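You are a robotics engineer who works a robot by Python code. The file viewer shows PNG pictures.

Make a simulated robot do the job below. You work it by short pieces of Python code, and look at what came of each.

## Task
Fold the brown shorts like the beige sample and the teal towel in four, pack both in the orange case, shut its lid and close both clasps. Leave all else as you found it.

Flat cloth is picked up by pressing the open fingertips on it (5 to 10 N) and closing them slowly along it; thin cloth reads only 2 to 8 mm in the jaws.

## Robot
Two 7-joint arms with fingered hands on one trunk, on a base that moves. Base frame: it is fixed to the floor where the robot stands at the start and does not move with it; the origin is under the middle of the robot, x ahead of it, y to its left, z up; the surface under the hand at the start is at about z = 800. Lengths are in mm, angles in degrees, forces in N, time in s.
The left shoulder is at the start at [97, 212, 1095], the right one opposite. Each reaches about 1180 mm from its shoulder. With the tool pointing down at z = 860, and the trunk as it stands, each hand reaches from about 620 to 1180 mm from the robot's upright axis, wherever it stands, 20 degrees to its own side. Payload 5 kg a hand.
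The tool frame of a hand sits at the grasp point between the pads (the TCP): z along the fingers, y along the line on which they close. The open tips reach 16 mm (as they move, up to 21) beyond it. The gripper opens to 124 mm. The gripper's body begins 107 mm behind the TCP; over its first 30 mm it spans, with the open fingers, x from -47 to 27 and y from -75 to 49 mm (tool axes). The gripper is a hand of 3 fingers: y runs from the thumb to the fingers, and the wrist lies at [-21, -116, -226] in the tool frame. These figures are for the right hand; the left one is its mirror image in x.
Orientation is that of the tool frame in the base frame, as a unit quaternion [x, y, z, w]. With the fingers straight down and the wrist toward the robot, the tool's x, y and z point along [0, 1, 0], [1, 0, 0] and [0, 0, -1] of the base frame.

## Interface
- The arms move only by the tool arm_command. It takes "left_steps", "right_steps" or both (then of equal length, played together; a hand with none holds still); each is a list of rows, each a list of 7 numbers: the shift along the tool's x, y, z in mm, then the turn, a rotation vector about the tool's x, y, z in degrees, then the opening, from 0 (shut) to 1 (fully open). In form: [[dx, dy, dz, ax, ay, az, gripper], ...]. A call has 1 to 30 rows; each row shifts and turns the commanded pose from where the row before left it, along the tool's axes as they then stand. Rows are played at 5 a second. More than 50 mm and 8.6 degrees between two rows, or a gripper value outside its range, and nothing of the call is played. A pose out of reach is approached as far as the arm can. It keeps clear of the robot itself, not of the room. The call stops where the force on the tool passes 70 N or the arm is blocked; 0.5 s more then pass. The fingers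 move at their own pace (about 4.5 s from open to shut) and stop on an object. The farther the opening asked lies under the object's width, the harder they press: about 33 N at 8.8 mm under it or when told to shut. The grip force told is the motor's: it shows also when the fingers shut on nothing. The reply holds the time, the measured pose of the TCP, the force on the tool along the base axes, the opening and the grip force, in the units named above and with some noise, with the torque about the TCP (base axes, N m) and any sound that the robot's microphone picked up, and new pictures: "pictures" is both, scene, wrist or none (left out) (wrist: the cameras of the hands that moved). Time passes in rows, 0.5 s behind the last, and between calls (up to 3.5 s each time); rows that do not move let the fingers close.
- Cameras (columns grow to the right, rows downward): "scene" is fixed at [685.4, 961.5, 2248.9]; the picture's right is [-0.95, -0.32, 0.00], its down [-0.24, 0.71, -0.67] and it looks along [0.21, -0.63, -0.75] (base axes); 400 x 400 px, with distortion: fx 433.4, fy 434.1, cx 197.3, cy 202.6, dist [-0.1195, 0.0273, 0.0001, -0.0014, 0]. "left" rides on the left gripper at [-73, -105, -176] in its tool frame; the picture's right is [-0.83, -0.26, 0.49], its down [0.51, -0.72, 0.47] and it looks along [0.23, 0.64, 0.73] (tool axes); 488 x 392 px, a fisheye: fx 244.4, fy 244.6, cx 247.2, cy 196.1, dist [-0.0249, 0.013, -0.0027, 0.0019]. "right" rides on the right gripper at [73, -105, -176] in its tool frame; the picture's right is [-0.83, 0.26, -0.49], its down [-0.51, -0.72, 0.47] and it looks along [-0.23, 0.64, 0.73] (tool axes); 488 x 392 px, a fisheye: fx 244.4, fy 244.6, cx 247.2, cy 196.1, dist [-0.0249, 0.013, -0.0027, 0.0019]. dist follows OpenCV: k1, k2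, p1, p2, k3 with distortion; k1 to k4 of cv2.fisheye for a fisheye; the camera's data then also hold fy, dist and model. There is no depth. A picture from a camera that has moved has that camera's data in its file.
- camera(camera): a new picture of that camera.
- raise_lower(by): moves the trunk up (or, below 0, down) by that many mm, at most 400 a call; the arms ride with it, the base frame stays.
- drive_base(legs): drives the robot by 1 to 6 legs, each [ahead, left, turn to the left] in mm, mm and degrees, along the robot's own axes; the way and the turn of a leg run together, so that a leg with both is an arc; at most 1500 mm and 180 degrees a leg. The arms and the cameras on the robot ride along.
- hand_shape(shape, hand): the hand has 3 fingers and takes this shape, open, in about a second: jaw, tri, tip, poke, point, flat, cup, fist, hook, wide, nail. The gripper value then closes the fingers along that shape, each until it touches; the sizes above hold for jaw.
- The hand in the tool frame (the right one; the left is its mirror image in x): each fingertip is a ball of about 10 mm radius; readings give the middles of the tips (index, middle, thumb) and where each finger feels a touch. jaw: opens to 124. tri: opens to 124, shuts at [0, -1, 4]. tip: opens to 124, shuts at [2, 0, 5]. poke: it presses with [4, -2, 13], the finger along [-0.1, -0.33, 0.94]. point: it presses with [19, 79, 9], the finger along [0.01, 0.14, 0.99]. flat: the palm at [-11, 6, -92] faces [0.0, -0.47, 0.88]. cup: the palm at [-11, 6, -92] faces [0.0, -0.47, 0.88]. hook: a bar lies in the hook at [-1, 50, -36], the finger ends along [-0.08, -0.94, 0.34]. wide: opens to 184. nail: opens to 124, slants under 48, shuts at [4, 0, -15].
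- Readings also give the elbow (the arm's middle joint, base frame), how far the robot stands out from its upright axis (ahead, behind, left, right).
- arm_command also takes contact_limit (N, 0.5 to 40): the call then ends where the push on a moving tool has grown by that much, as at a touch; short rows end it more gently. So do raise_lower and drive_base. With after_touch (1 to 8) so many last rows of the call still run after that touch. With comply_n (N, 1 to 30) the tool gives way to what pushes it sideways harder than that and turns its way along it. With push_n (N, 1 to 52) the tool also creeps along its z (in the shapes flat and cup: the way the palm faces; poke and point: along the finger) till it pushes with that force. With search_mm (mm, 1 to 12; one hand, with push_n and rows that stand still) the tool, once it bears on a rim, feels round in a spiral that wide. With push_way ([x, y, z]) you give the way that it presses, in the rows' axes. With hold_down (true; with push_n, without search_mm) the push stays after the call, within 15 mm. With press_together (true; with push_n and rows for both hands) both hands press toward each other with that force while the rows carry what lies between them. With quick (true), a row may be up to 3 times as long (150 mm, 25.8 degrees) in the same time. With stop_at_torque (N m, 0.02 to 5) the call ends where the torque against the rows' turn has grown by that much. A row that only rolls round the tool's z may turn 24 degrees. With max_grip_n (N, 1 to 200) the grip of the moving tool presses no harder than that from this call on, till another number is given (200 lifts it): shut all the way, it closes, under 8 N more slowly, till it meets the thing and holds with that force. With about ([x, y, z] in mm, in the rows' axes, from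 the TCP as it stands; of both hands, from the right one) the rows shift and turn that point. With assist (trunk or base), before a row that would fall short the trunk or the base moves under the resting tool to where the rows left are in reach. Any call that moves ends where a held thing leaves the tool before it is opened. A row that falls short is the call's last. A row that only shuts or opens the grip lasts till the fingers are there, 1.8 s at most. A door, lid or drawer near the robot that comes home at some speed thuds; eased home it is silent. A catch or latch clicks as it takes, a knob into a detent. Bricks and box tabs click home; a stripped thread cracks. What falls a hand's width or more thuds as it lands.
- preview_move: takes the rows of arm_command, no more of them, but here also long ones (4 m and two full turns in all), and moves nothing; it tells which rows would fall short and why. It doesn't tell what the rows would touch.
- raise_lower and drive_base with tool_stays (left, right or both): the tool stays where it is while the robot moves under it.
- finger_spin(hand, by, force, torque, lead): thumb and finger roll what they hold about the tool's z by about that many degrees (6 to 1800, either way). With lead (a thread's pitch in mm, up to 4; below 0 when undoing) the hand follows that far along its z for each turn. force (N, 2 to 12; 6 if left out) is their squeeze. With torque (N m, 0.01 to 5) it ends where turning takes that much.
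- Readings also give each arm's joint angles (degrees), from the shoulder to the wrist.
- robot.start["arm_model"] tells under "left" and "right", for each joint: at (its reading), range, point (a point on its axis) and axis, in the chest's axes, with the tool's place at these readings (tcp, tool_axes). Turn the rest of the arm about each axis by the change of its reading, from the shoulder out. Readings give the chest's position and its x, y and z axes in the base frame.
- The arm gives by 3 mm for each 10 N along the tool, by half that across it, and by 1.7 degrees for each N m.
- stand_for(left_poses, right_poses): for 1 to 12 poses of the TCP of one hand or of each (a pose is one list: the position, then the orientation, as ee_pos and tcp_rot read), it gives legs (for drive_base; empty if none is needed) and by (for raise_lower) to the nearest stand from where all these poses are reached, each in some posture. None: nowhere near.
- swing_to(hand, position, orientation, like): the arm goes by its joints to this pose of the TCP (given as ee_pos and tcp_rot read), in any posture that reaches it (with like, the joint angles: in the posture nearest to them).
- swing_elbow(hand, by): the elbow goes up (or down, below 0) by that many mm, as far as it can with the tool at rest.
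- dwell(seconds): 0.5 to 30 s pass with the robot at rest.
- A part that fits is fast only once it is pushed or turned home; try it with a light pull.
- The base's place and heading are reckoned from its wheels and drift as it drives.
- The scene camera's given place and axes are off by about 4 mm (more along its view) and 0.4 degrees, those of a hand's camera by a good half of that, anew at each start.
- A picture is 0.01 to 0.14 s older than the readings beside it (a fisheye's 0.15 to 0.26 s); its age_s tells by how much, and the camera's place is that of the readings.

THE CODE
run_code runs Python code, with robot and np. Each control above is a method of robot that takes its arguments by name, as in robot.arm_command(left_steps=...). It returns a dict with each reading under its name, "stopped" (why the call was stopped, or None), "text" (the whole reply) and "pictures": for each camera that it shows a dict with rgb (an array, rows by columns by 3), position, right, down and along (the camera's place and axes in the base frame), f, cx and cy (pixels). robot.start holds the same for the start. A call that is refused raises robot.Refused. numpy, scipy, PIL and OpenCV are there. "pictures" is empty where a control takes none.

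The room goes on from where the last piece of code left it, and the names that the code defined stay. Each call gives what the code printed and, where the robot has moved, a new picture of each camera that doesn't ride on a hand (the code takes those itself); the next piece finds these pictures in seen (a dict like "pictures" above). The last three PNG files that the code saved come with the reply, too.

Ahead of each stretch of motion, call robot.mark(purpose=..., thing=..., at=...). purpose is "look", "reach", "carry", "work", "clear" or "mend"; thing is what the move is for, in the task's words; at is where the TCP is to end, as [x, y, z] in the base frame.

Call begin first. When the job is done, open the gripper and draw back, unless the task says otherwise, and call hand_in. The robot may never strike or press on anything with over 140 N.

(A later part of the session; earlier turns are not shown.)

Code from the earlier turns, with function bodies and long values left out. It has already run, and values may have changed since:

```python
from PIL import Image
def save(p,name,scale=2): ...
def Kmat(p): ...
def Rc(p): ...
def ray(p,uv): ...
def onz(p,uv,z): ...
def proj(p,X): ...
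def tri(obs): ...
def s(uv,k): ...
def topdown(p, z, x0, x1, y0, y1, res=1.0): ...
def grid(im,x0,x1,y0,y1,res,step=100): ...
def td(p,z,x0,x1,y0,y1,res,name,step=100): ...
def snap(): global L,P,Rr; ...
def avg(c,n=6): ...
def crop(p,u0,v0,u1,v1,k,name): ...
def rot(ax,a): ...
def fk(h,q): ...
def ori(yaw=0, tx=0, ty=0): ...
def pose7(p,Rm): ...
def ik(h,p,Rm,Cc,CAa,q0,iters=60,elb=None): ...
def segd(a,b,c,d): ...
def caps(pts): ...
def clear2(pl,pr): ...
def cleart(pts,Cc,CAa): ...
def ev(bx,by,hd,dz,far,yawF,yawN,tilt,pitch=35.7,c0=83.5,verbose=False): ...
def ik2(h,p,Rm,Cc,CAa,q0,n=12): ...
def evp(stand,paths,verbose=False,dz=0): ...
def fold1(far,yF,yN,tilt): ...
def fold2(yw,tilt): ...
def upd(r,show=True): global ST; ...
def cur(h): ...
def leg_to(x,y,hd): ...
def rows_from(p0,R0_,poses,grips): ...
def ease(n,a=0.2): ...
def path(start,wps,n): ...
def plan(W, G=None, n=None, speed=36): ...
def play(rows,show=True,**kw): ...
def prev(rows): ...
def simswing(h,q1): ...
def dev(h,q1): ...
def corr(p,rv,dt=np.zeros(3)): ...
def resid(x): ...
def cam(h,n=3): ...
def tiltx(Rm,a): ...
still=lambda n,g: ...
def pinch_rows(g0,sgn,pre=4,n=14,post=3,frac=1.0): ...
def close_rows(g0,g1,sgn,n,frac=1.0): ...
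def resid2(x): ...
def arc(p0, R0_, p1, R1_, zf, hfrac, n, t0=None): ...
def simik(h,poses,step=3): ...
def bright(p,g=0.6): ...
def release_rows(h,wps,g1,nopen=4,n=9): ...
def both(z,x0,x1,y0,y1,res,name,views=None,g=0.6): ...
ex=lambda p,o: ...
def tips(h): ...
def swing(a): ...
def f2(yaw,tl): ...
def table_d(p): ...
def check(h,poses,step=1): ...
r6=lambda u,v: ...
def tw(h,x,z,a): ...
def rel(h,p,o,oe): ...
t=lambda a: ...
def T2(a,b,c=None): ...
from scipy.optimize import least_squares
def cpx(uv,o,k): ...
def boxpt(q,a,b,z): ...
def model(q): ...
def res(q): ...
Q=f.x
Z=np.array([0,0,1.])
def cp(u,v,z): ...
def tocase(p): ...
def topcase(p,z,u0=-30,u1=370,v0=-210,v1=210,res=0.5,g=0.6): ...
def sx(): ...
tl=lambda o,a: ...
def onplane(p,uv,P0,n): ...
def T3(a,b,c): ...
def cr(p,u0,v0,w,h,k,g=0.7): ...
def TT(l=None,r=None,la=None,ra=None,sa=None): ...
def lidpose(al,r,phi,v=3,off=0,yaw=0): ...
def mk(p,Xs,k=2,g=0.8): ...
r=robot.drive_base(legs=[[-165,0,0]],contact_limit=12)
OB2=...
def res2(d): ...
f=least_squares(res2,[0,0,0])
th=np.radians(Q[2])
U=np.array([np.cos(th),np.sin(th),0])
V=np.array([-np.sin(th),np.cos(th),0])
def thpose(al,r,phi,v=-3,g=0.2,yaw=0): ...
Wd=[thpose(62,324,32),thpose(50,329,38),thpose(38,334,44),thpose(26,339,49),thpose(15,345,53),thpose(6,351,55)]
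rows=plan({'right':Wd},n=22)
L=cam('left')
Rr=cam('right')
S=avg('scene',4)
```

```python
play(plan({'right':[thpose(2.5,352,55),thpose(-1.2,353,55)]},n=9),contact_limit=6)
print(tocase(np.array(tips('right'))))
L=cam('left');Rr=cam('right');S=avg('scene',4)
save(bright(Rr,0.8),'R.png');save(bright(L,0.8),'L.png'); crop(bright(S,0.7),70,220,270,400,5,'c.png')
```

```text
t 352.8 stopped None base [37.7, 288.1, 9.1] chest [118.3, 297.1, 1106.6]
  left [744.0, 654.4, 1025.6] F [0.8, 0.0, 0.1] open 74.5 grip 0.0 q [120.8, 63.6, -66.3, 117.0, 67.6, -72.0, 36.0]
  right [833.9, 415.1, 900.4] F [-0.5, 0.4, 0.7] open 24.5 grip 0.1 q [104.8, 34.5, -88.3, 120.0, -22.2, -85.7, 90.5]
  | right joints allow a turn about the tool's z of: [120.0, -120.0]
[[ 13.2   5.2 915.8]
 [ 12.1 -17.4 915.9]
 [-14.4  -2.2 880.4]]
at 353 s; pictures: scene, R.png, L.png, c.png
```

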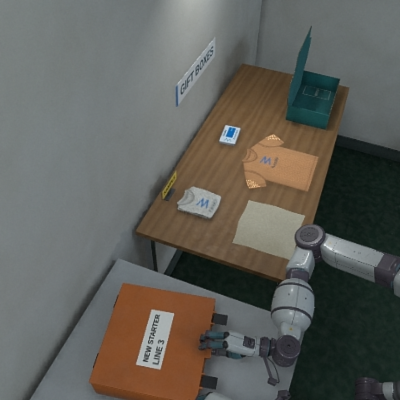

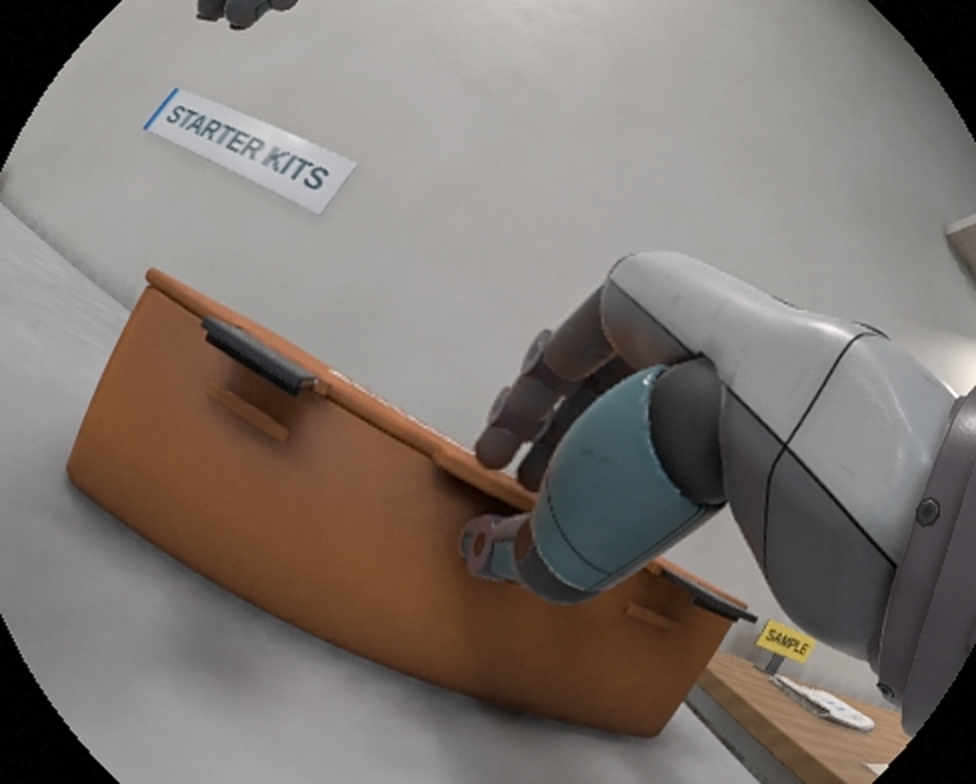

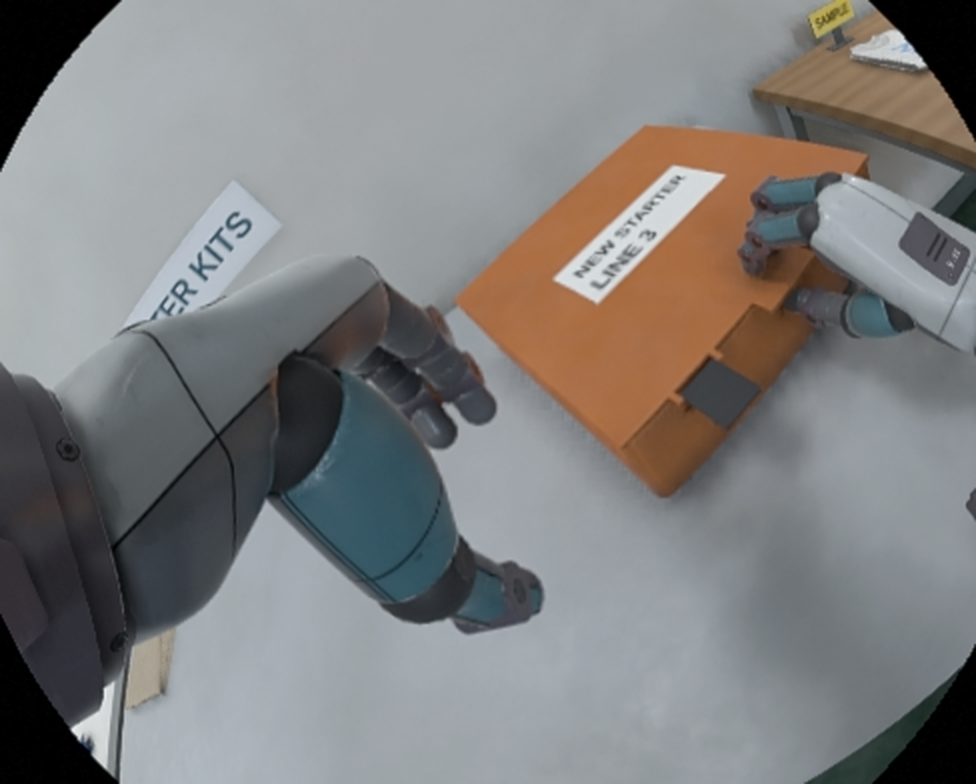

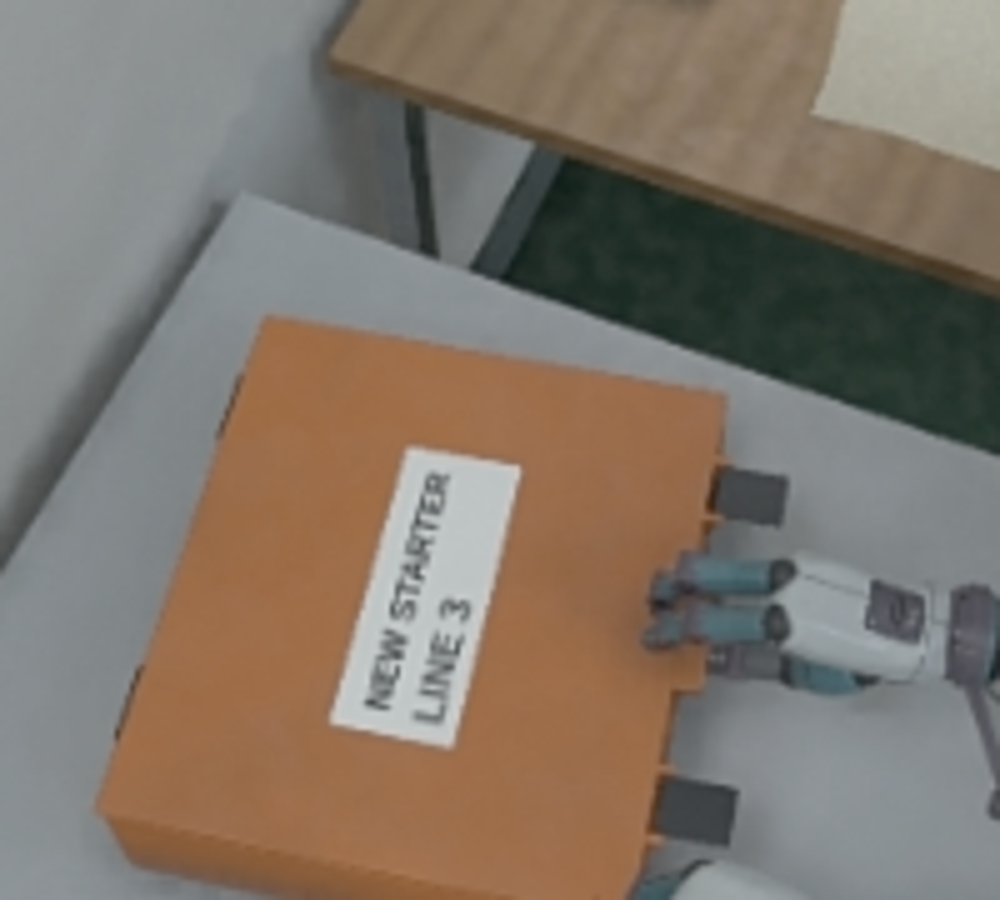

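```python
for nm,a,b in [('cL tip inner',(760,391),(314,381)),('cL tip outer',(727,428),(204,320)),('lid FL',(621,449),(149,270)),('tab L',(753,306),(438,452))]:
    X,e=T2(a,b); print(nm,tocase(X),e)
print('hinge L',tocase(onz(L,np.array([s((713,358),2),s((680,394),2)]).reshape(-1,2),903)))
print('scene clasps',tocase(onz(sx(),np.array([cpx(x,(70,220),5) for x in [(789,478),(783,526),(718,467),(711,513),(739,789),(731,845),(661,776),(654,833)]]),903)))
print('R clasp',tocase(onplane(Rr,s((756,619),2),cp(0,-127.5,0),V)))
Image.fromarray(np.hstack([cr(L,320,160,80,70,10),cr(Rr,90,150,80,70,10)])).save('a.png')
def clpose(h,u,z,phi,g,v=None,yaw=0):
    v={'left':109,'right':-109}[h] if v is None else v
    o=tl(ori(9+yaw),-phi); return (cp(u,v,z)-o@np.array([0,-(11+61*g),3.]),o)
for phi,g in [(25,0.65),(30,0.55),(35,0.45)]:
    p,o=clpose('right',-17,866,phi,g); print(phi,g,tocase(p),tocase(p+o@np.array([0,10+61*g,4.5])))
```

```text
cL tip inner [-54.2  90.1 905.4] [3.5, 7.5]
cL tip outer [-54.2 127.4 904.9] [1.0, 1.9]
lid FL [ -2.8 183.4 905.4] [1.5, 2.2]
tab L [ -2.6  34.4 903.4] [1.6, 3.0]
hinge L [[ -6.5  91.4 903. ]
 [ -6.4 128.  903. ]]
scene clasps [[ -55.6 -117.5  903. ]
 [ -56.2  -81.6  903. ]
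 [  -6.7 -117.7  903. ]
 [  -7.1  -83.   903. ]
 [ -52.5  100.   903. ]
 [ -52.7  135.4  903. ]
 [  -3.3   99.9  903. ]
 [  -5.   135.9  903. ]]
R clasp [ -55.  -127.5  904.4]
25 0.65 [  27.6 -109.   890.1] [  74.5 -108.9  907. ]
30 0.55 [  20.1 -109.   890.9] [  60.  -109.   908.8]
35 0.45 [  12.8 -109.   890.5] [  46.  -109.   908.3]
at 353 s; pictures: a.png
```

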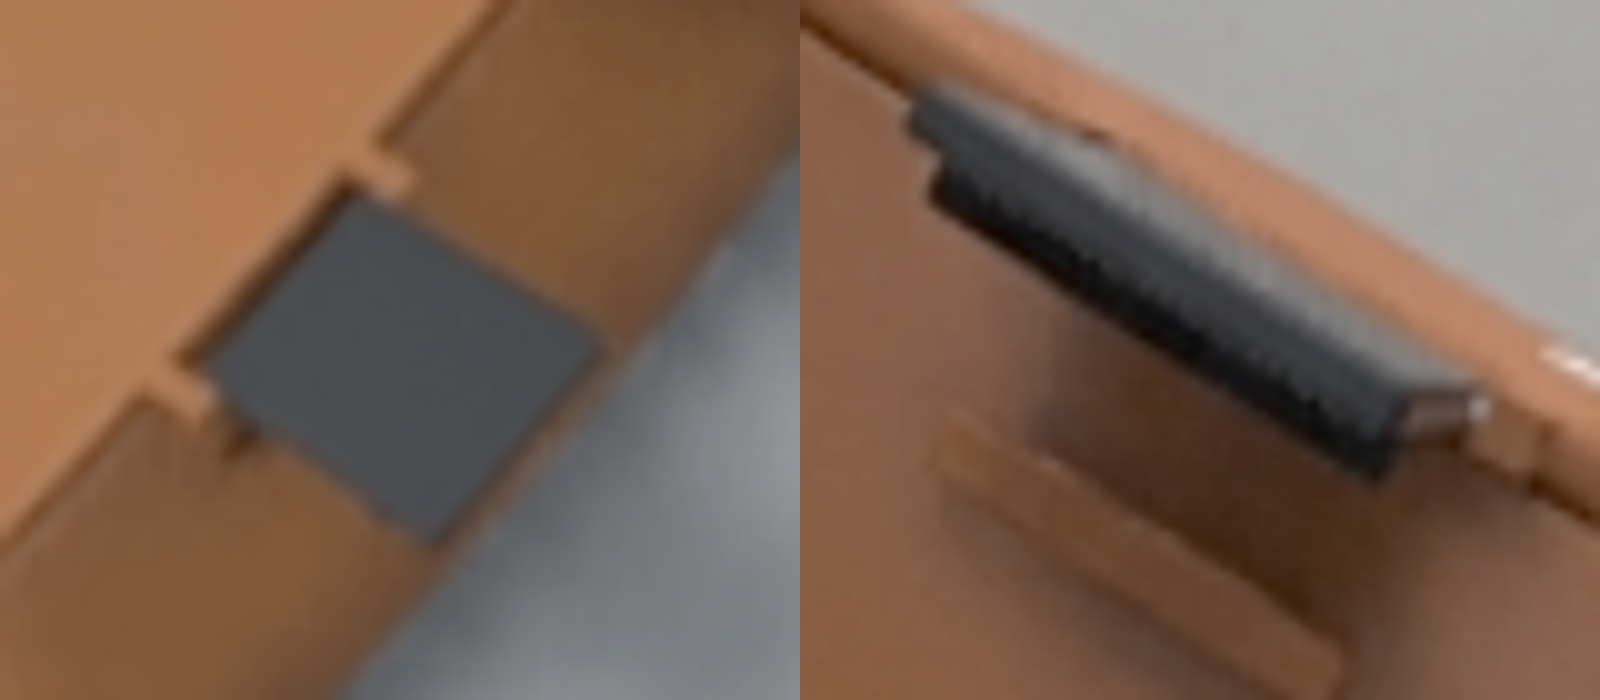

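```python
from scipy.interpolate import PchipInterpolator as PI
YW={'left':-5,'right':5}; VC={'left':109,'right':-109}
def cori(h,phi,yaw=None): return rot([0,0,1],np.radians(YW[h] if yaw is None else yaw))@tl(ori(Q[2]),-phi)
def tpose(h,u,v,z,phi,g,yaw=None):
    o=cori(h,phi,yaw); return (cp(u,v,z)-o@np.array([0,-(11+61*g),3.]),o)
n=17; ss=np.clip(ease(n),0,1)
K=np.array([[-14.4,-2.5,880,55,0.2,0],[-38,-6,884,53,0.24,0],[-52,-22,925,46,0.38,1],[-50,-75,946,37,0.56,3.5],[-46,-109,930,30,0.65,5]])
fK=PI([0,0.14,0.42,0.74,1],K); KK=fK(ss)
psR=[tpose('right',*k[:5],yaw=k[5]) for k in KK]
psL=path(cur('left'),[tpose('left',-55,185,975,20,0.65,yaw=-10),tpose('left',-46,109,930,30,0.65)],n)[0]
rows={'right_steps':rows_from(*cur('right'),psR,KK[:,4]),'left_steps':rows_from(*cur('left'),psL,np.linspace(0.6,0.65,n))}
o=prev(rows); print(o['text'][:330]); check('right',psR,4); check('left',psL,4)
print(np.round(rows['right_steps'][0],2))
if 'every row is in reach' in o['text']:
    robot.mark(purpose='reach',thing='clasps of the orange case',at=[float(x) for x in psR[-1][0]])
    play(rows)
    print(tocase(np.array(tips('left'))),tocase(np.array(tips('right'))))
    L=cam('left');Rr=cam('right');S=avg('scene',4)
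    save(bright(Rr,0.8),'R.png');save(bright(L,0.8),'L.png'); crop(bright(S,0.7),70,220,270,400,5,'c.png')
```

```text
17 rows; every row is in reach
left fingertips at the last pose, as now bent (base frame): [[861.0, 516.0, 977.0], [859.0, 540.0, 976.0], [778.0, 519.0, 930.0]]
right fingertips at the last pose, as now bent (base frame): [[869.0, 326.0, 965.0], [875.0, 304.0, 965.0], [833.0, 309.0, 944.0]]
every row is in reach
left fingertips at the last pose, as now bent (base frame): [[861.0, 516.0, 977.0], [859.0, 540.0, 976.0], [778.0, 519.0, 930.0]]
right fingertips at the last pose, as now bent (base frame): [[869.0, 326.0, 965.0], [875.0, 304.0, 965.0], [833.0, 309.0, 944.0]]
right (ik err, forearm axis to table, camera to table) [(0, 149, 137), (0, 195, 208), (0, 227, 253), (0, 236, 259), (0, 236, 258)]
left (ik err, forearm axis to table, camera to table) [(0, 357, 360), (0, 327, 332), (0, 293, 296), (0, 259, 261), (0, 256, 258)]
[-0.3 -1.4 -3.2  0.4  0.2 -0.3  0.2]
t 356.6 stopped None base [37.7, 288.0, 9.1] chest [118.1, 297.0, 1107.1]
  left [817.4, 521.8, 957.7] F [0.1, 0.3, -0.3] open 79.6 grip 0.0 q [110.0, 49.2, -71.4, 123.0, 23.2, -73.7, 69.8]
  right [850.9, 313.5, 957.9] F [-0.3, 0.3, 0.0] open 78.1 grip 0.2 q [115.1, 48.6, -77.5, 122.7, 23.5, -73.4, 74.0]
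  | left joints allow a turn about the tool's z of: [240.0, -100.0]
  | right joints allow a turn about the tool's z of: [100.0, -240.0]
[[ 40.9  92.9 976.9]
 [ 44.2 117.2 978.3]
 [-45.2 108.6 929.7]] [[  42.1  -92.2  978.6]
 [  44.6 -116.7  978.4]
 [ -44.9 -109.   930.7]]
at 357 s; pictures: scene, R.png, L.png, c.png
```

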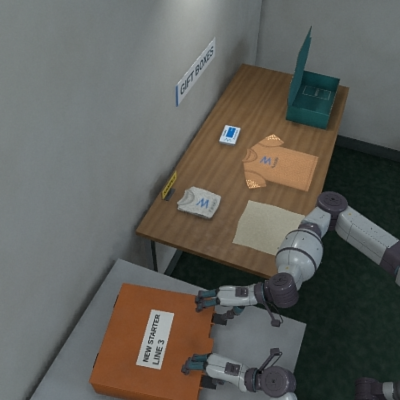

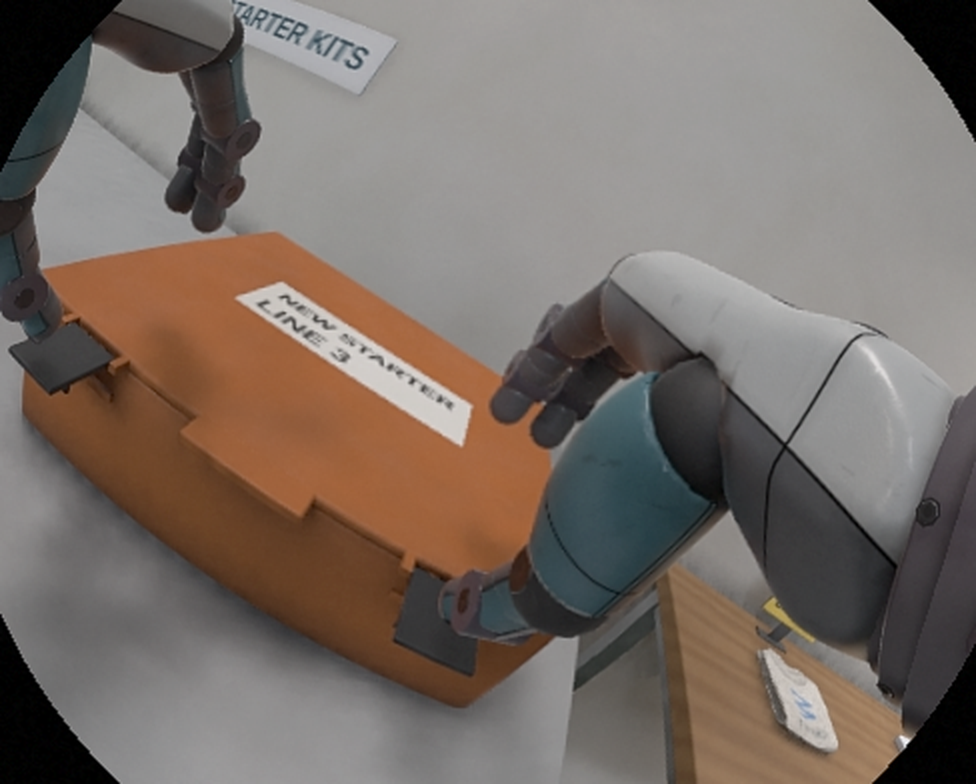

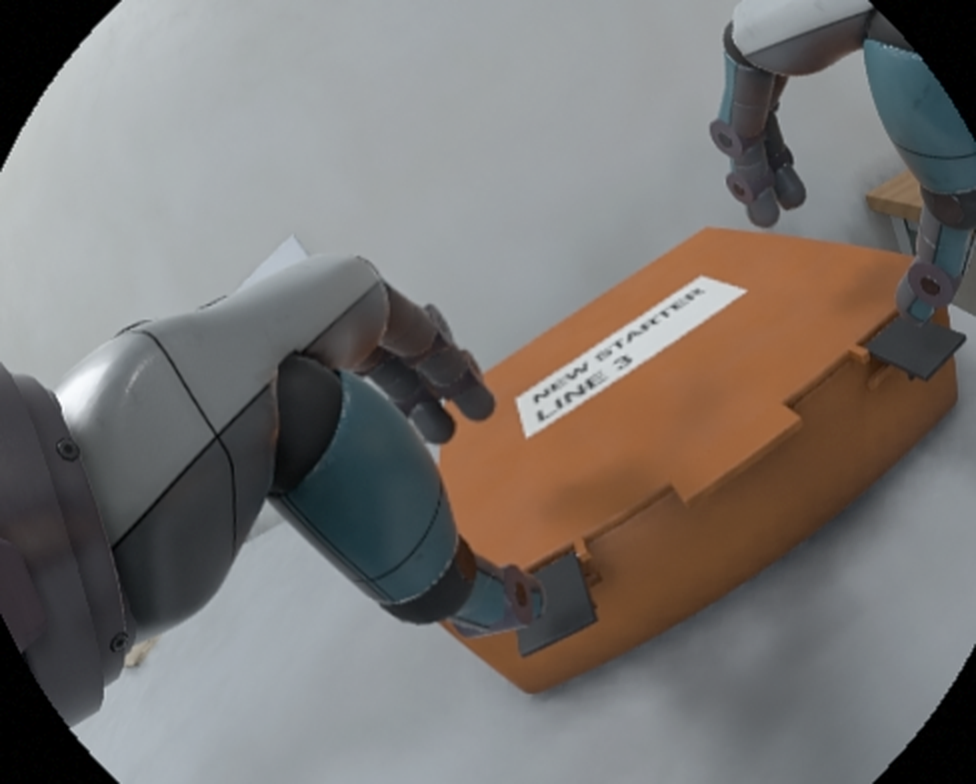

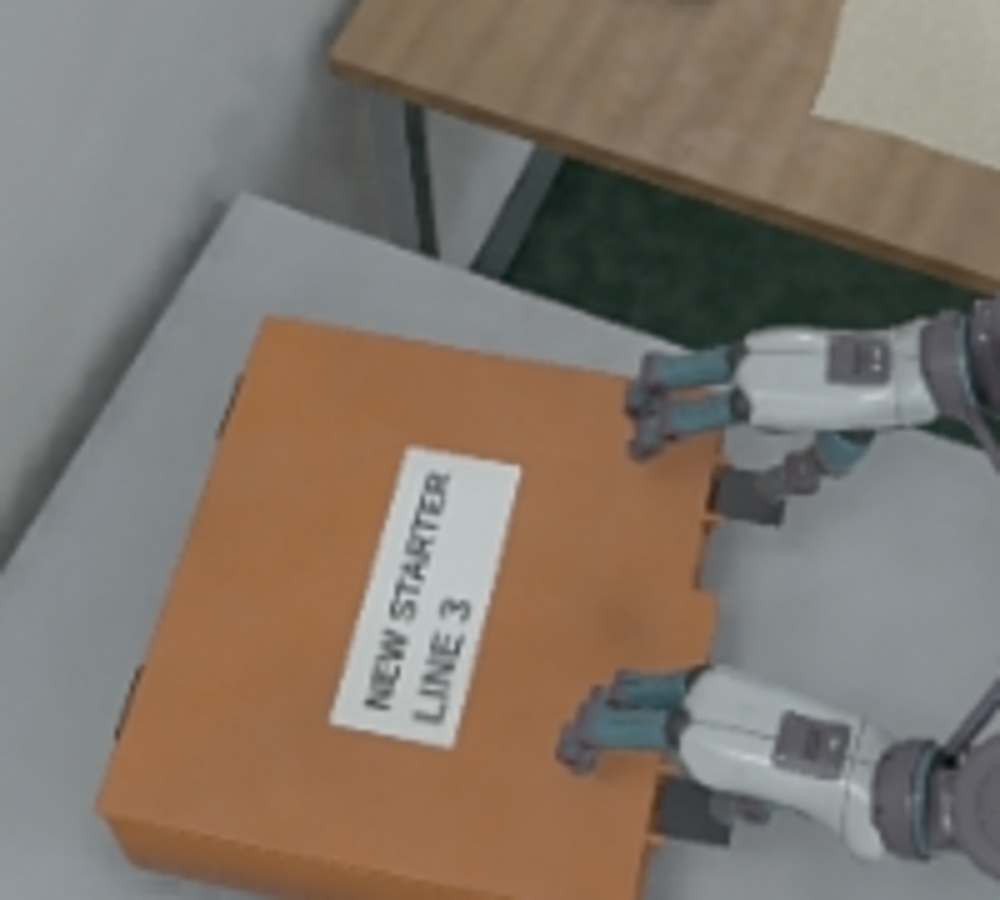

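```python
for a,b in [((521,656),(9,349)),((596,620),(50,392)),((925,379),(393,640)),((966,338),(472,674))]:
    X,e=T2(a,b); print(tocase(X),e)
arc=[(-45,912),(-46,895),(-41.5,881.5),(-35,872.5)]
W={h:[tpose(h,u,VC[h],z,30,0.65) for u,z in arc] for h in ('left','right')}
robot.mark(purpose='work',thing='clasps of the orange case',at=[float(x) for x in W['right'][-1][0]])
play(plan(W,n=13),contact_limit=8)
print(tocase(np.array(tips('left'))),tocase(np.array(tips('right'))))
L=cam('left');Rr=cam('right');S=avg('scene',4)
save(bright(Rr,0.8),'R.png');save(bright(L,0.8),'L.png'); crop(bright(S,0.7),70,220,270,400,5,'c.png')
```

```text
[-55.9 126.4 903.6] [1.6, 1.5]
[-55.9  89.8 903.4] [1.8, 1.7]
[-53.  -93.6 899.9] [0.7, 0.8]
[ -51.5 -132.5  898.3] [1.2, 1.4]
t 359.6 stopped None base [37.7, 288.0, 9.1] chest [118.4, 297.1, 1106.2]
  left [828.1, 523.8, 900.4] F [-0.1, -0.2, 0.1] open 80.6 grip 0.0 q [105.3, 48.9, -73.1, 120.9, 17.3, -70.0, 72.0]
  right [860.6, 315.8, 900.5] F [-0.2, -0.2, 0.7] open 79.9 grip 0.1 q [110.7, 48.1, -79.6, 120.8, 17.5, -70.5, 76.2]
  | left joints allow a turn about the tool's z of: [240.0, -60.0]
  | right joints allow a turn about the tool's z of: [60.0, -240.0]
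[[ 51.8  93.3 919.7]
 [ 55.1 117.6 920.9]
 [-35.3 109.9 871.4]] [[  52.1  -91.5  921.1]
 [  54.6 -116.1  920.8]
 [ -35.9 -108.9  872.3]]
at 360 s; pictures: scene, R.png, L.png, c.png
```

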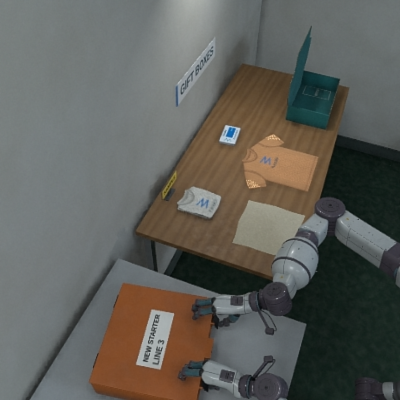

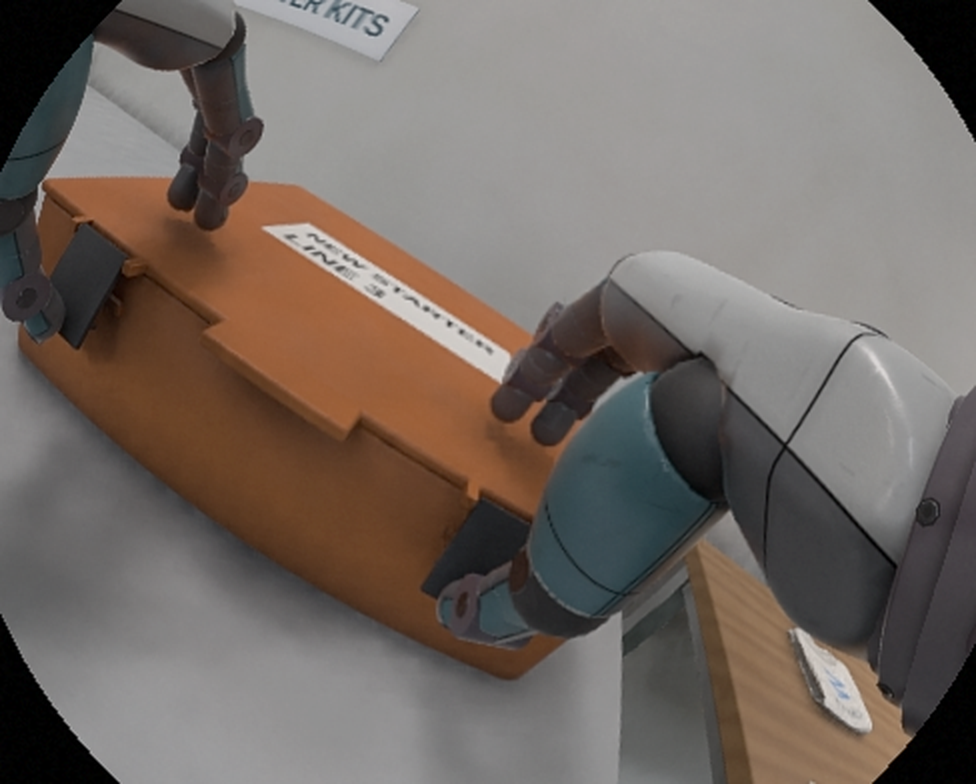

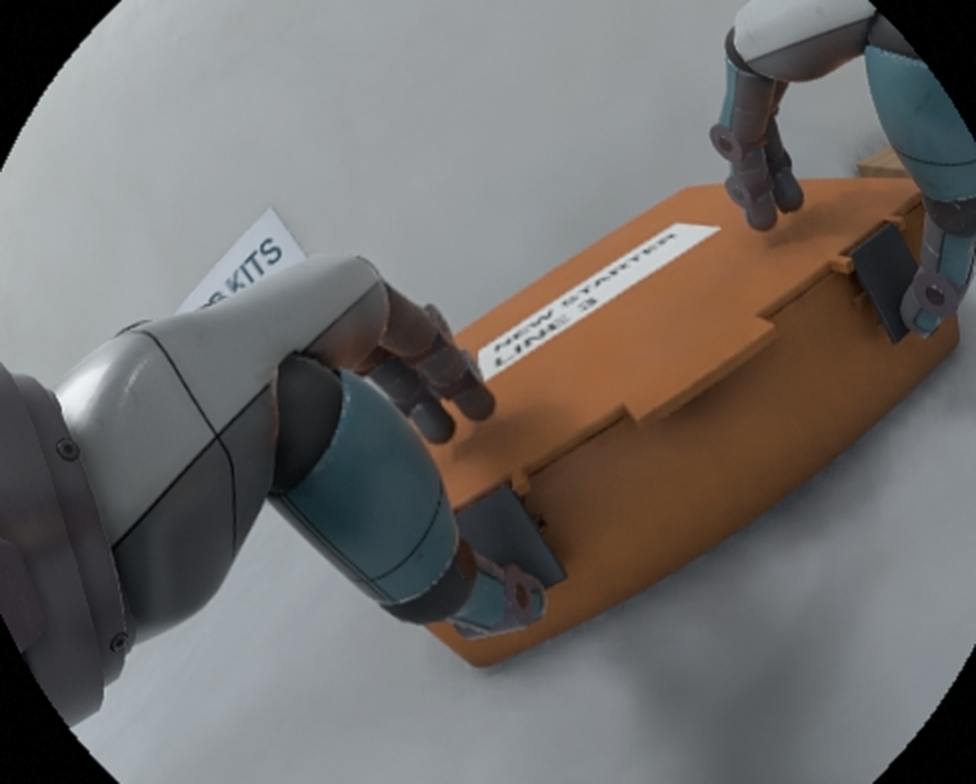

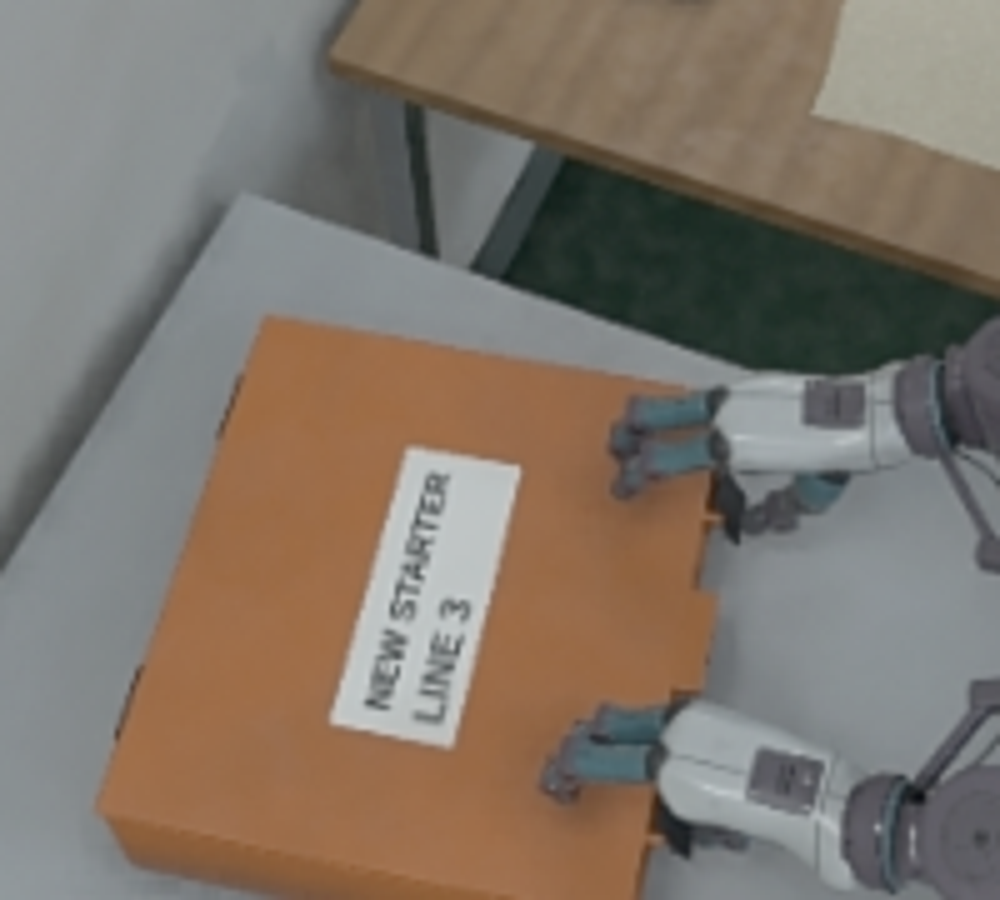

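```python
dn=[0,-float(np.sin(np.radians(30))),float(np.cos(np.radians(30)))]
rows={}
for h in ('left','right'):
    p,o=cur(h); ps=[(p+U*1.2*i-Z*1.3*i,o) for i in range(1,4)]; ps+=[ps[-1]]*4
    rows[h+'_steps']=rows_from(p,o,ps,[0.65]*7)
play(rows,push_n=14,push_way=dn)
print(tocase(np.array(tips('left'))),tocase(np.array(tips('right'))))
L=cam('left');Rr=cam('right')
Image.fromarray(np.hstack([cr(L,360,70,128,120,6),cr(Rr,0,70,128,120,6)])).save('a.png')
```

```text
t 361.5 stopped None base [37.8, 288.1, 9.1] chest [115.3, 296.7, 1106.3]
  left [830.1, 522.9, 890.9] F [-2.4, 0.7, 12.8] open 77.8 grip 3.6 q [103.4, 48.6, -73.2, 120.5, 13.6, -68.9, 73.0]
  right [861.5, 315.4, 891.6] F [-2.1, -1.0, 14.3] open 81.4 grip 0.0 q [108.9, 48.1, -79.7, 120.5, 13.7, -69.6, 77.2]
  | left_mean force: [-3.6, 0.24, 12.12]
  | left_touch: [[-7.9, 46.1, 10.6], [16.1, 51.2, 15.0], -]
  | right_mean force: [-2.6, -0.91, 12.6]
  | right_touch: [[7.9, 45.1, 11.8], [-14.6, 52.1, 16.1], -]
  | left joints allow a turn about the tool's z of: [240.0, -60.0]
  | right joints allow a turn about the tool's z of: [60.0, -60.0]
[[ 53.1  92.8 912. ]
 [ 57.7 116.5 914.8]
 [-27.4 107.8 863.5]] [[  51.5  -93.5  913.2]
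 [  55.5 -117.5  914.7]
 [ -34.1 -109.4  862. ]]
at 362 s; pictures: scene, a.png
```

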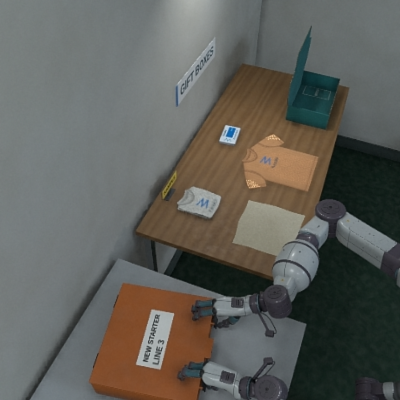

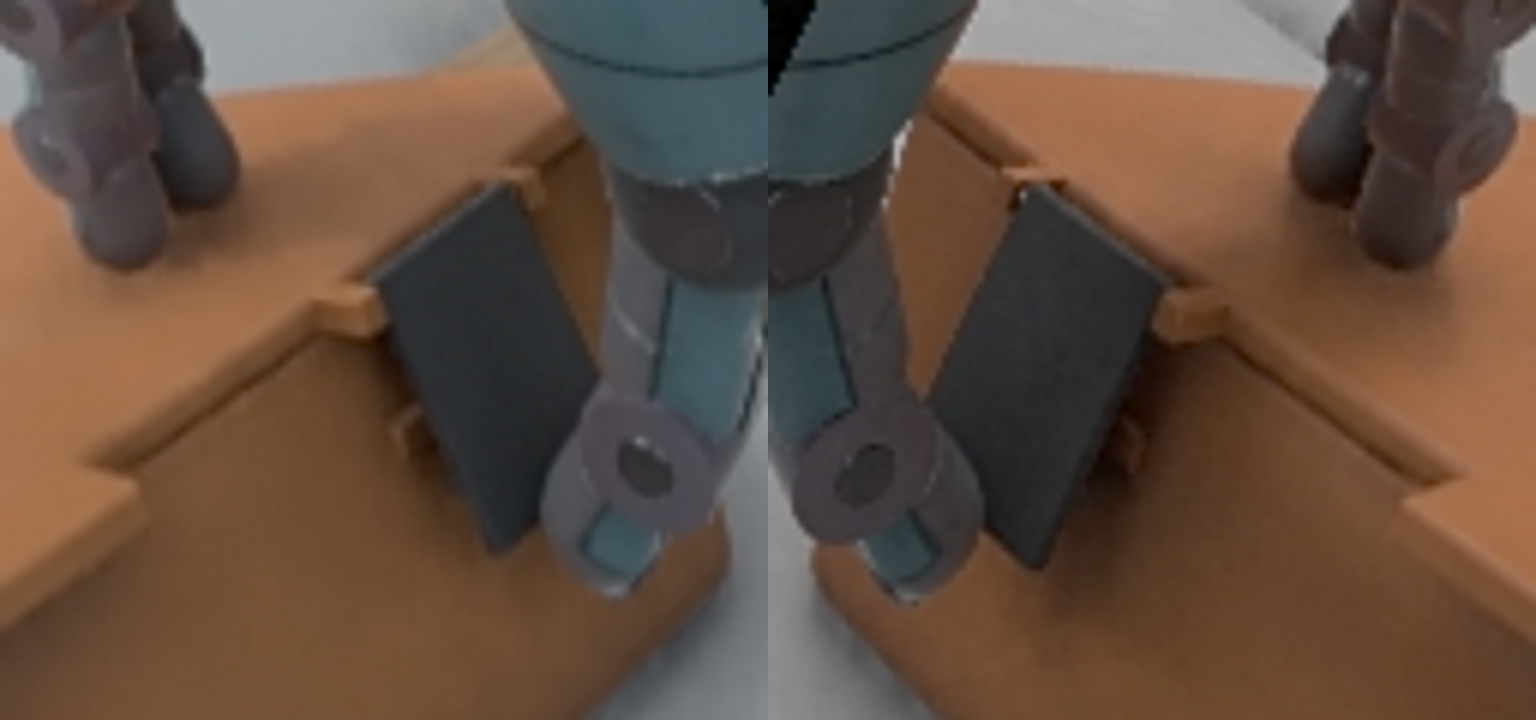

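```python
robot.mark(purpose='work',thing='right clasp',at=[float(x) for x in cur('right')[0]+cur('right')[1][:,1]*11])
rr=close_rows(0.65,0.47,+1,9)+still(2,0.47)
r=play({'right_steps':rr,'left_steps':still(len(rr),0.65)},push_n=14,push_way=dn)
print(tocase(np.array(tips('left'))),tocase(np.array(tips('right'))))
L=cam('left');Rr=cam('right')
Image.fromarray(np.hstack([cr(L,360,70,128,120,6),cr(Rr,0,70,128,120,6)])).save('a.png'); save(bright(Rr,0.8),'R.png')
```

```text
t 362.4 stopped stopped in row 3 (left hand): the held thing left the tool; the commanded pose is now the measured one base [37.9, 288.1, 9.1] chest [117.2, 296.7, 1106.1]
  left [831.3, 523.1, 891.9] F [0.0, -0.8, 4.5] open 82.1 grip 0.1 q [103.0, 48.8, -73.0, 120.9, 12.3, -68.7, 73.3]
  right [864.2, 316.3, 892.2] F [-0.5, -0.4, 4.2] open 74.5 grip 4.8 q [108.6, 48.0, -79.5, 120.6, 12.8, -69.6, 77.3]
  | left_touch: [[-8.5, 45.0, 13.8], [15.2, 50.9, 15.8], -]
  | right_touch: [[7.7, 43.3, 11.4], [-15.3, 49.9, 15.6], [0.3, -37.4, 8.9]]
  | left joints allow a turn about the tool's z of: [250.0, -60.0]
  | right joints allow a turn about the tool's z of: [60.0, -60.0]
  | stopped in row 3 (left hand): the held thing left the tool; the commanded pose is now the measured one
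[[ 53.8  92.3 915. ]
 [ 57.1 116.9 914.1]
 [-30.7 108.4 861.2]] [[  52.2  -93.8  913.4]
 [  57.2 -115.8  915. ]
 [ -26.6 -108.2  865.1]]
at 362 s; pictures: scene, a.png, R.png
```

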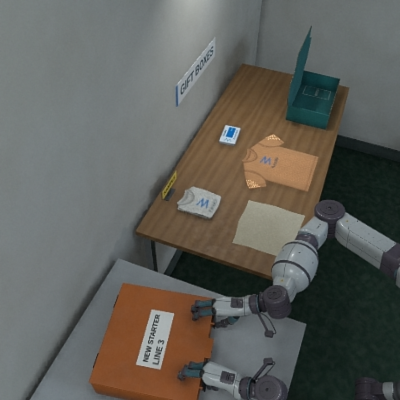

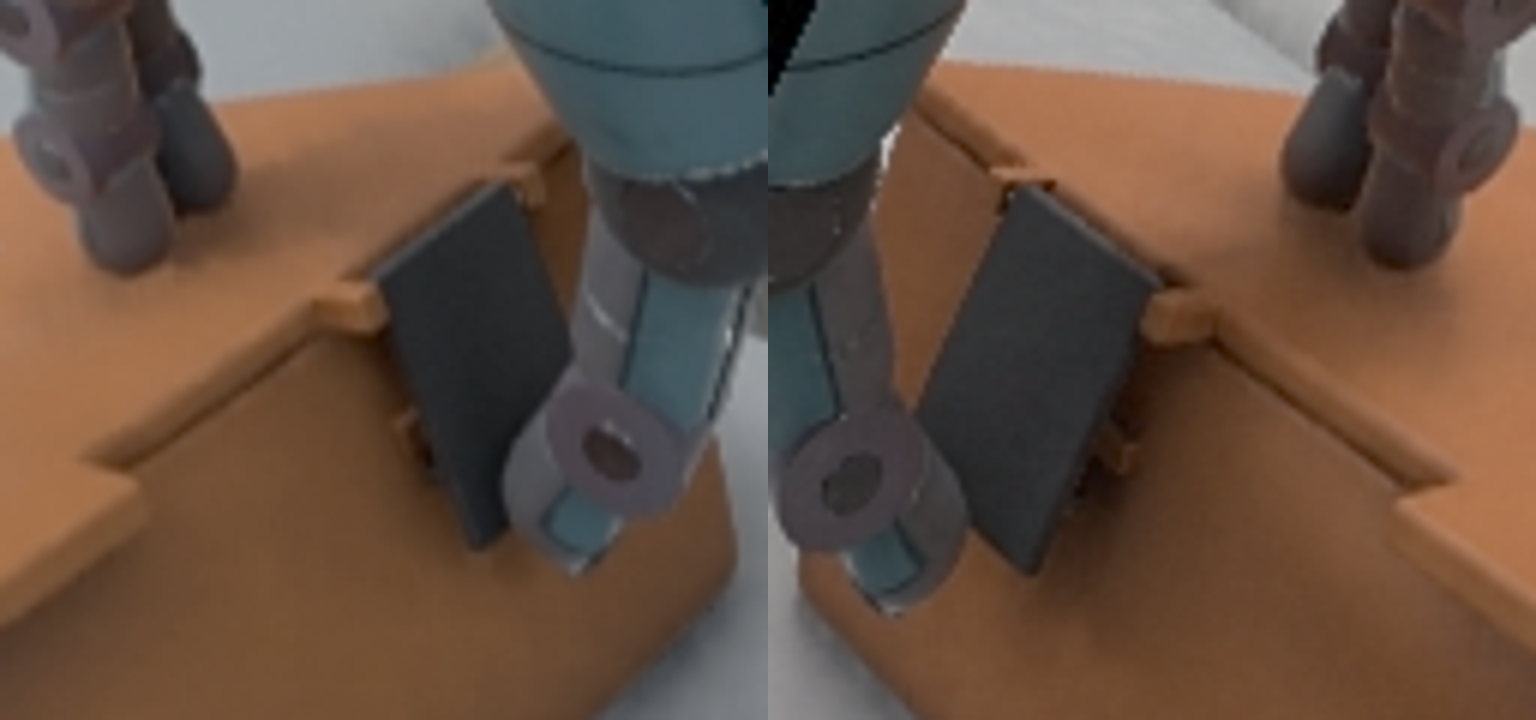

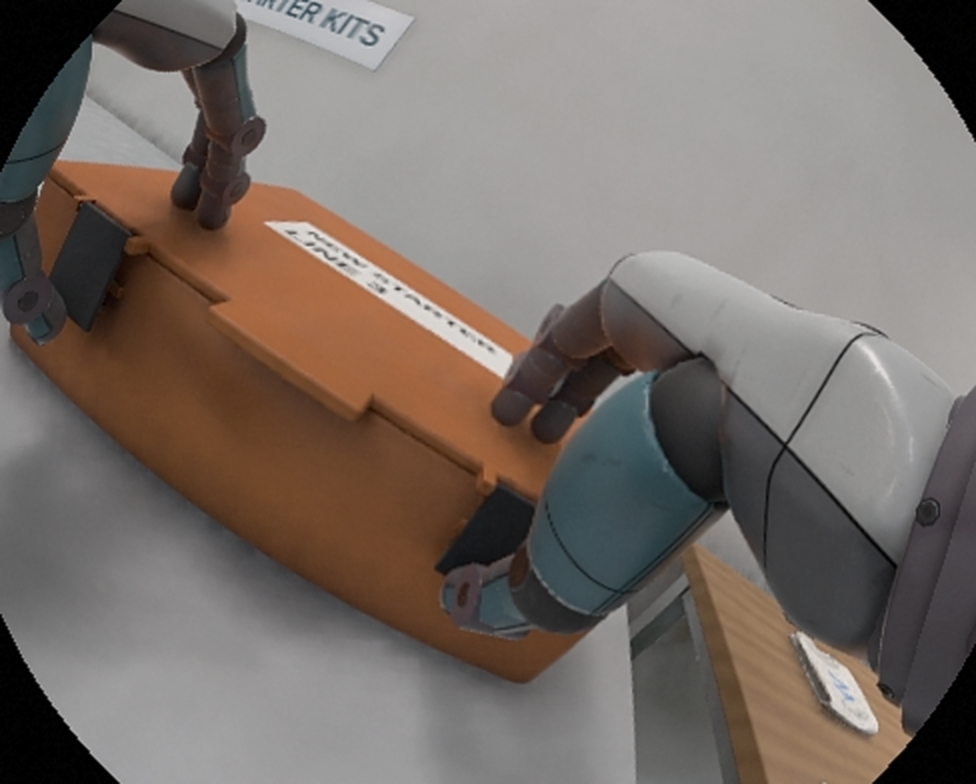

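```python
r=play({'left_steps':still(3,0.66)},push_n=14,push_way=dn,hold_down=True)
rr=still(2,0.59)+close_rows(0.59,0.46,+1,7)+still(2,0.46)
r=play({'right_steps':rr},push_n=14,push_way=dn)
print(tocase(np.array(tips('left'))),tocase(np.array(tips('right'))))
L=cam('left');Rr=cam('right')
Image.fromarray(np.hstack([cr(L,360,70,128,120,6),cr(Rr,0,70,128,120,6)])).save('a.png'); save(bright(Rr,0.8),'R.png')
```

```text
t 363.6 stopped None base [37.7, 288.1, 9.1] chest [116.6, 296.8, 1106.3]
  left [831.2, 523.5, 890.3] F [-2.4, 0.2, 11.2] open 82.1 grip 0.0 q [102.5, 48.8, -73.0, 120.9, 11.3, -68.6, 73.5]
  right [863.8, 315.9, 892.5] F [0.0, 0.4, 4.2] open 73.4 grip 2.1 q [108.6, 48.1, -79.4, 120.5, 13.1, -69.5, 77.2]
  | left_mean force: [-1.37, 0.23, 9.36]
  | left_touch: [[-8.5, 46.4, 12.4], [13.2, 51.5, 15.4], -]
  | right_mean force: [-0.14, 0.53, 4.03]
  | right_touch: [[10.0, 42.8, 11.1], [-14.6, 50.4, 16.3], [0.5, -37.8, 8.5]]
  | left joints allow a turn about the tool's z of: [250.0, -60.0]
t 366.2 stopped None base [37.7, 288.1, 9.1] chest [115.1, 296.2, 1106.2]
  left [830.0, 523.4, 890.0] F [3.2, 1.1, 13.6] open 83.2 grip 0.1 q [102.2, 48.8, -72.9, 120.8, 10.8, -68.4, 73.6]
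  right [866.6, 317.2, 892.4] F [-10.3, -4.8, 14.1] open 73.1 grip 5.0 q [108.1, 47.7, -79.1, 120.0, 12.2, -69.2, 77.3]
  | left_mean force: [2.85, 1.09, 13.44]
  | left_touch: [[-7.9, 45.9, 12.7], [13.5, 51.5, 15.1], -]
  | right_mean force: [-10.16, -4.61, 13.75]
  | right_touch: [[10.4, 43.8, 12.7], [-16.9, 47.7, 15.1], [-0.5, -39.2, 8.3]]
  | right joints allow a turn about the tool's z of: [60.0, -60.0]
[[ 52.7  92.8 913.6]
 [ 55.8 116.4 914.8]
 [-31.5 108.8 858.8]] [[  52.1  -92.8  912.6]
 [  57.8 -116.1  915.3]
 [ -24.7 -107.5  865. ]]
at 366 s; pictures: scene, a.png, R.png
```

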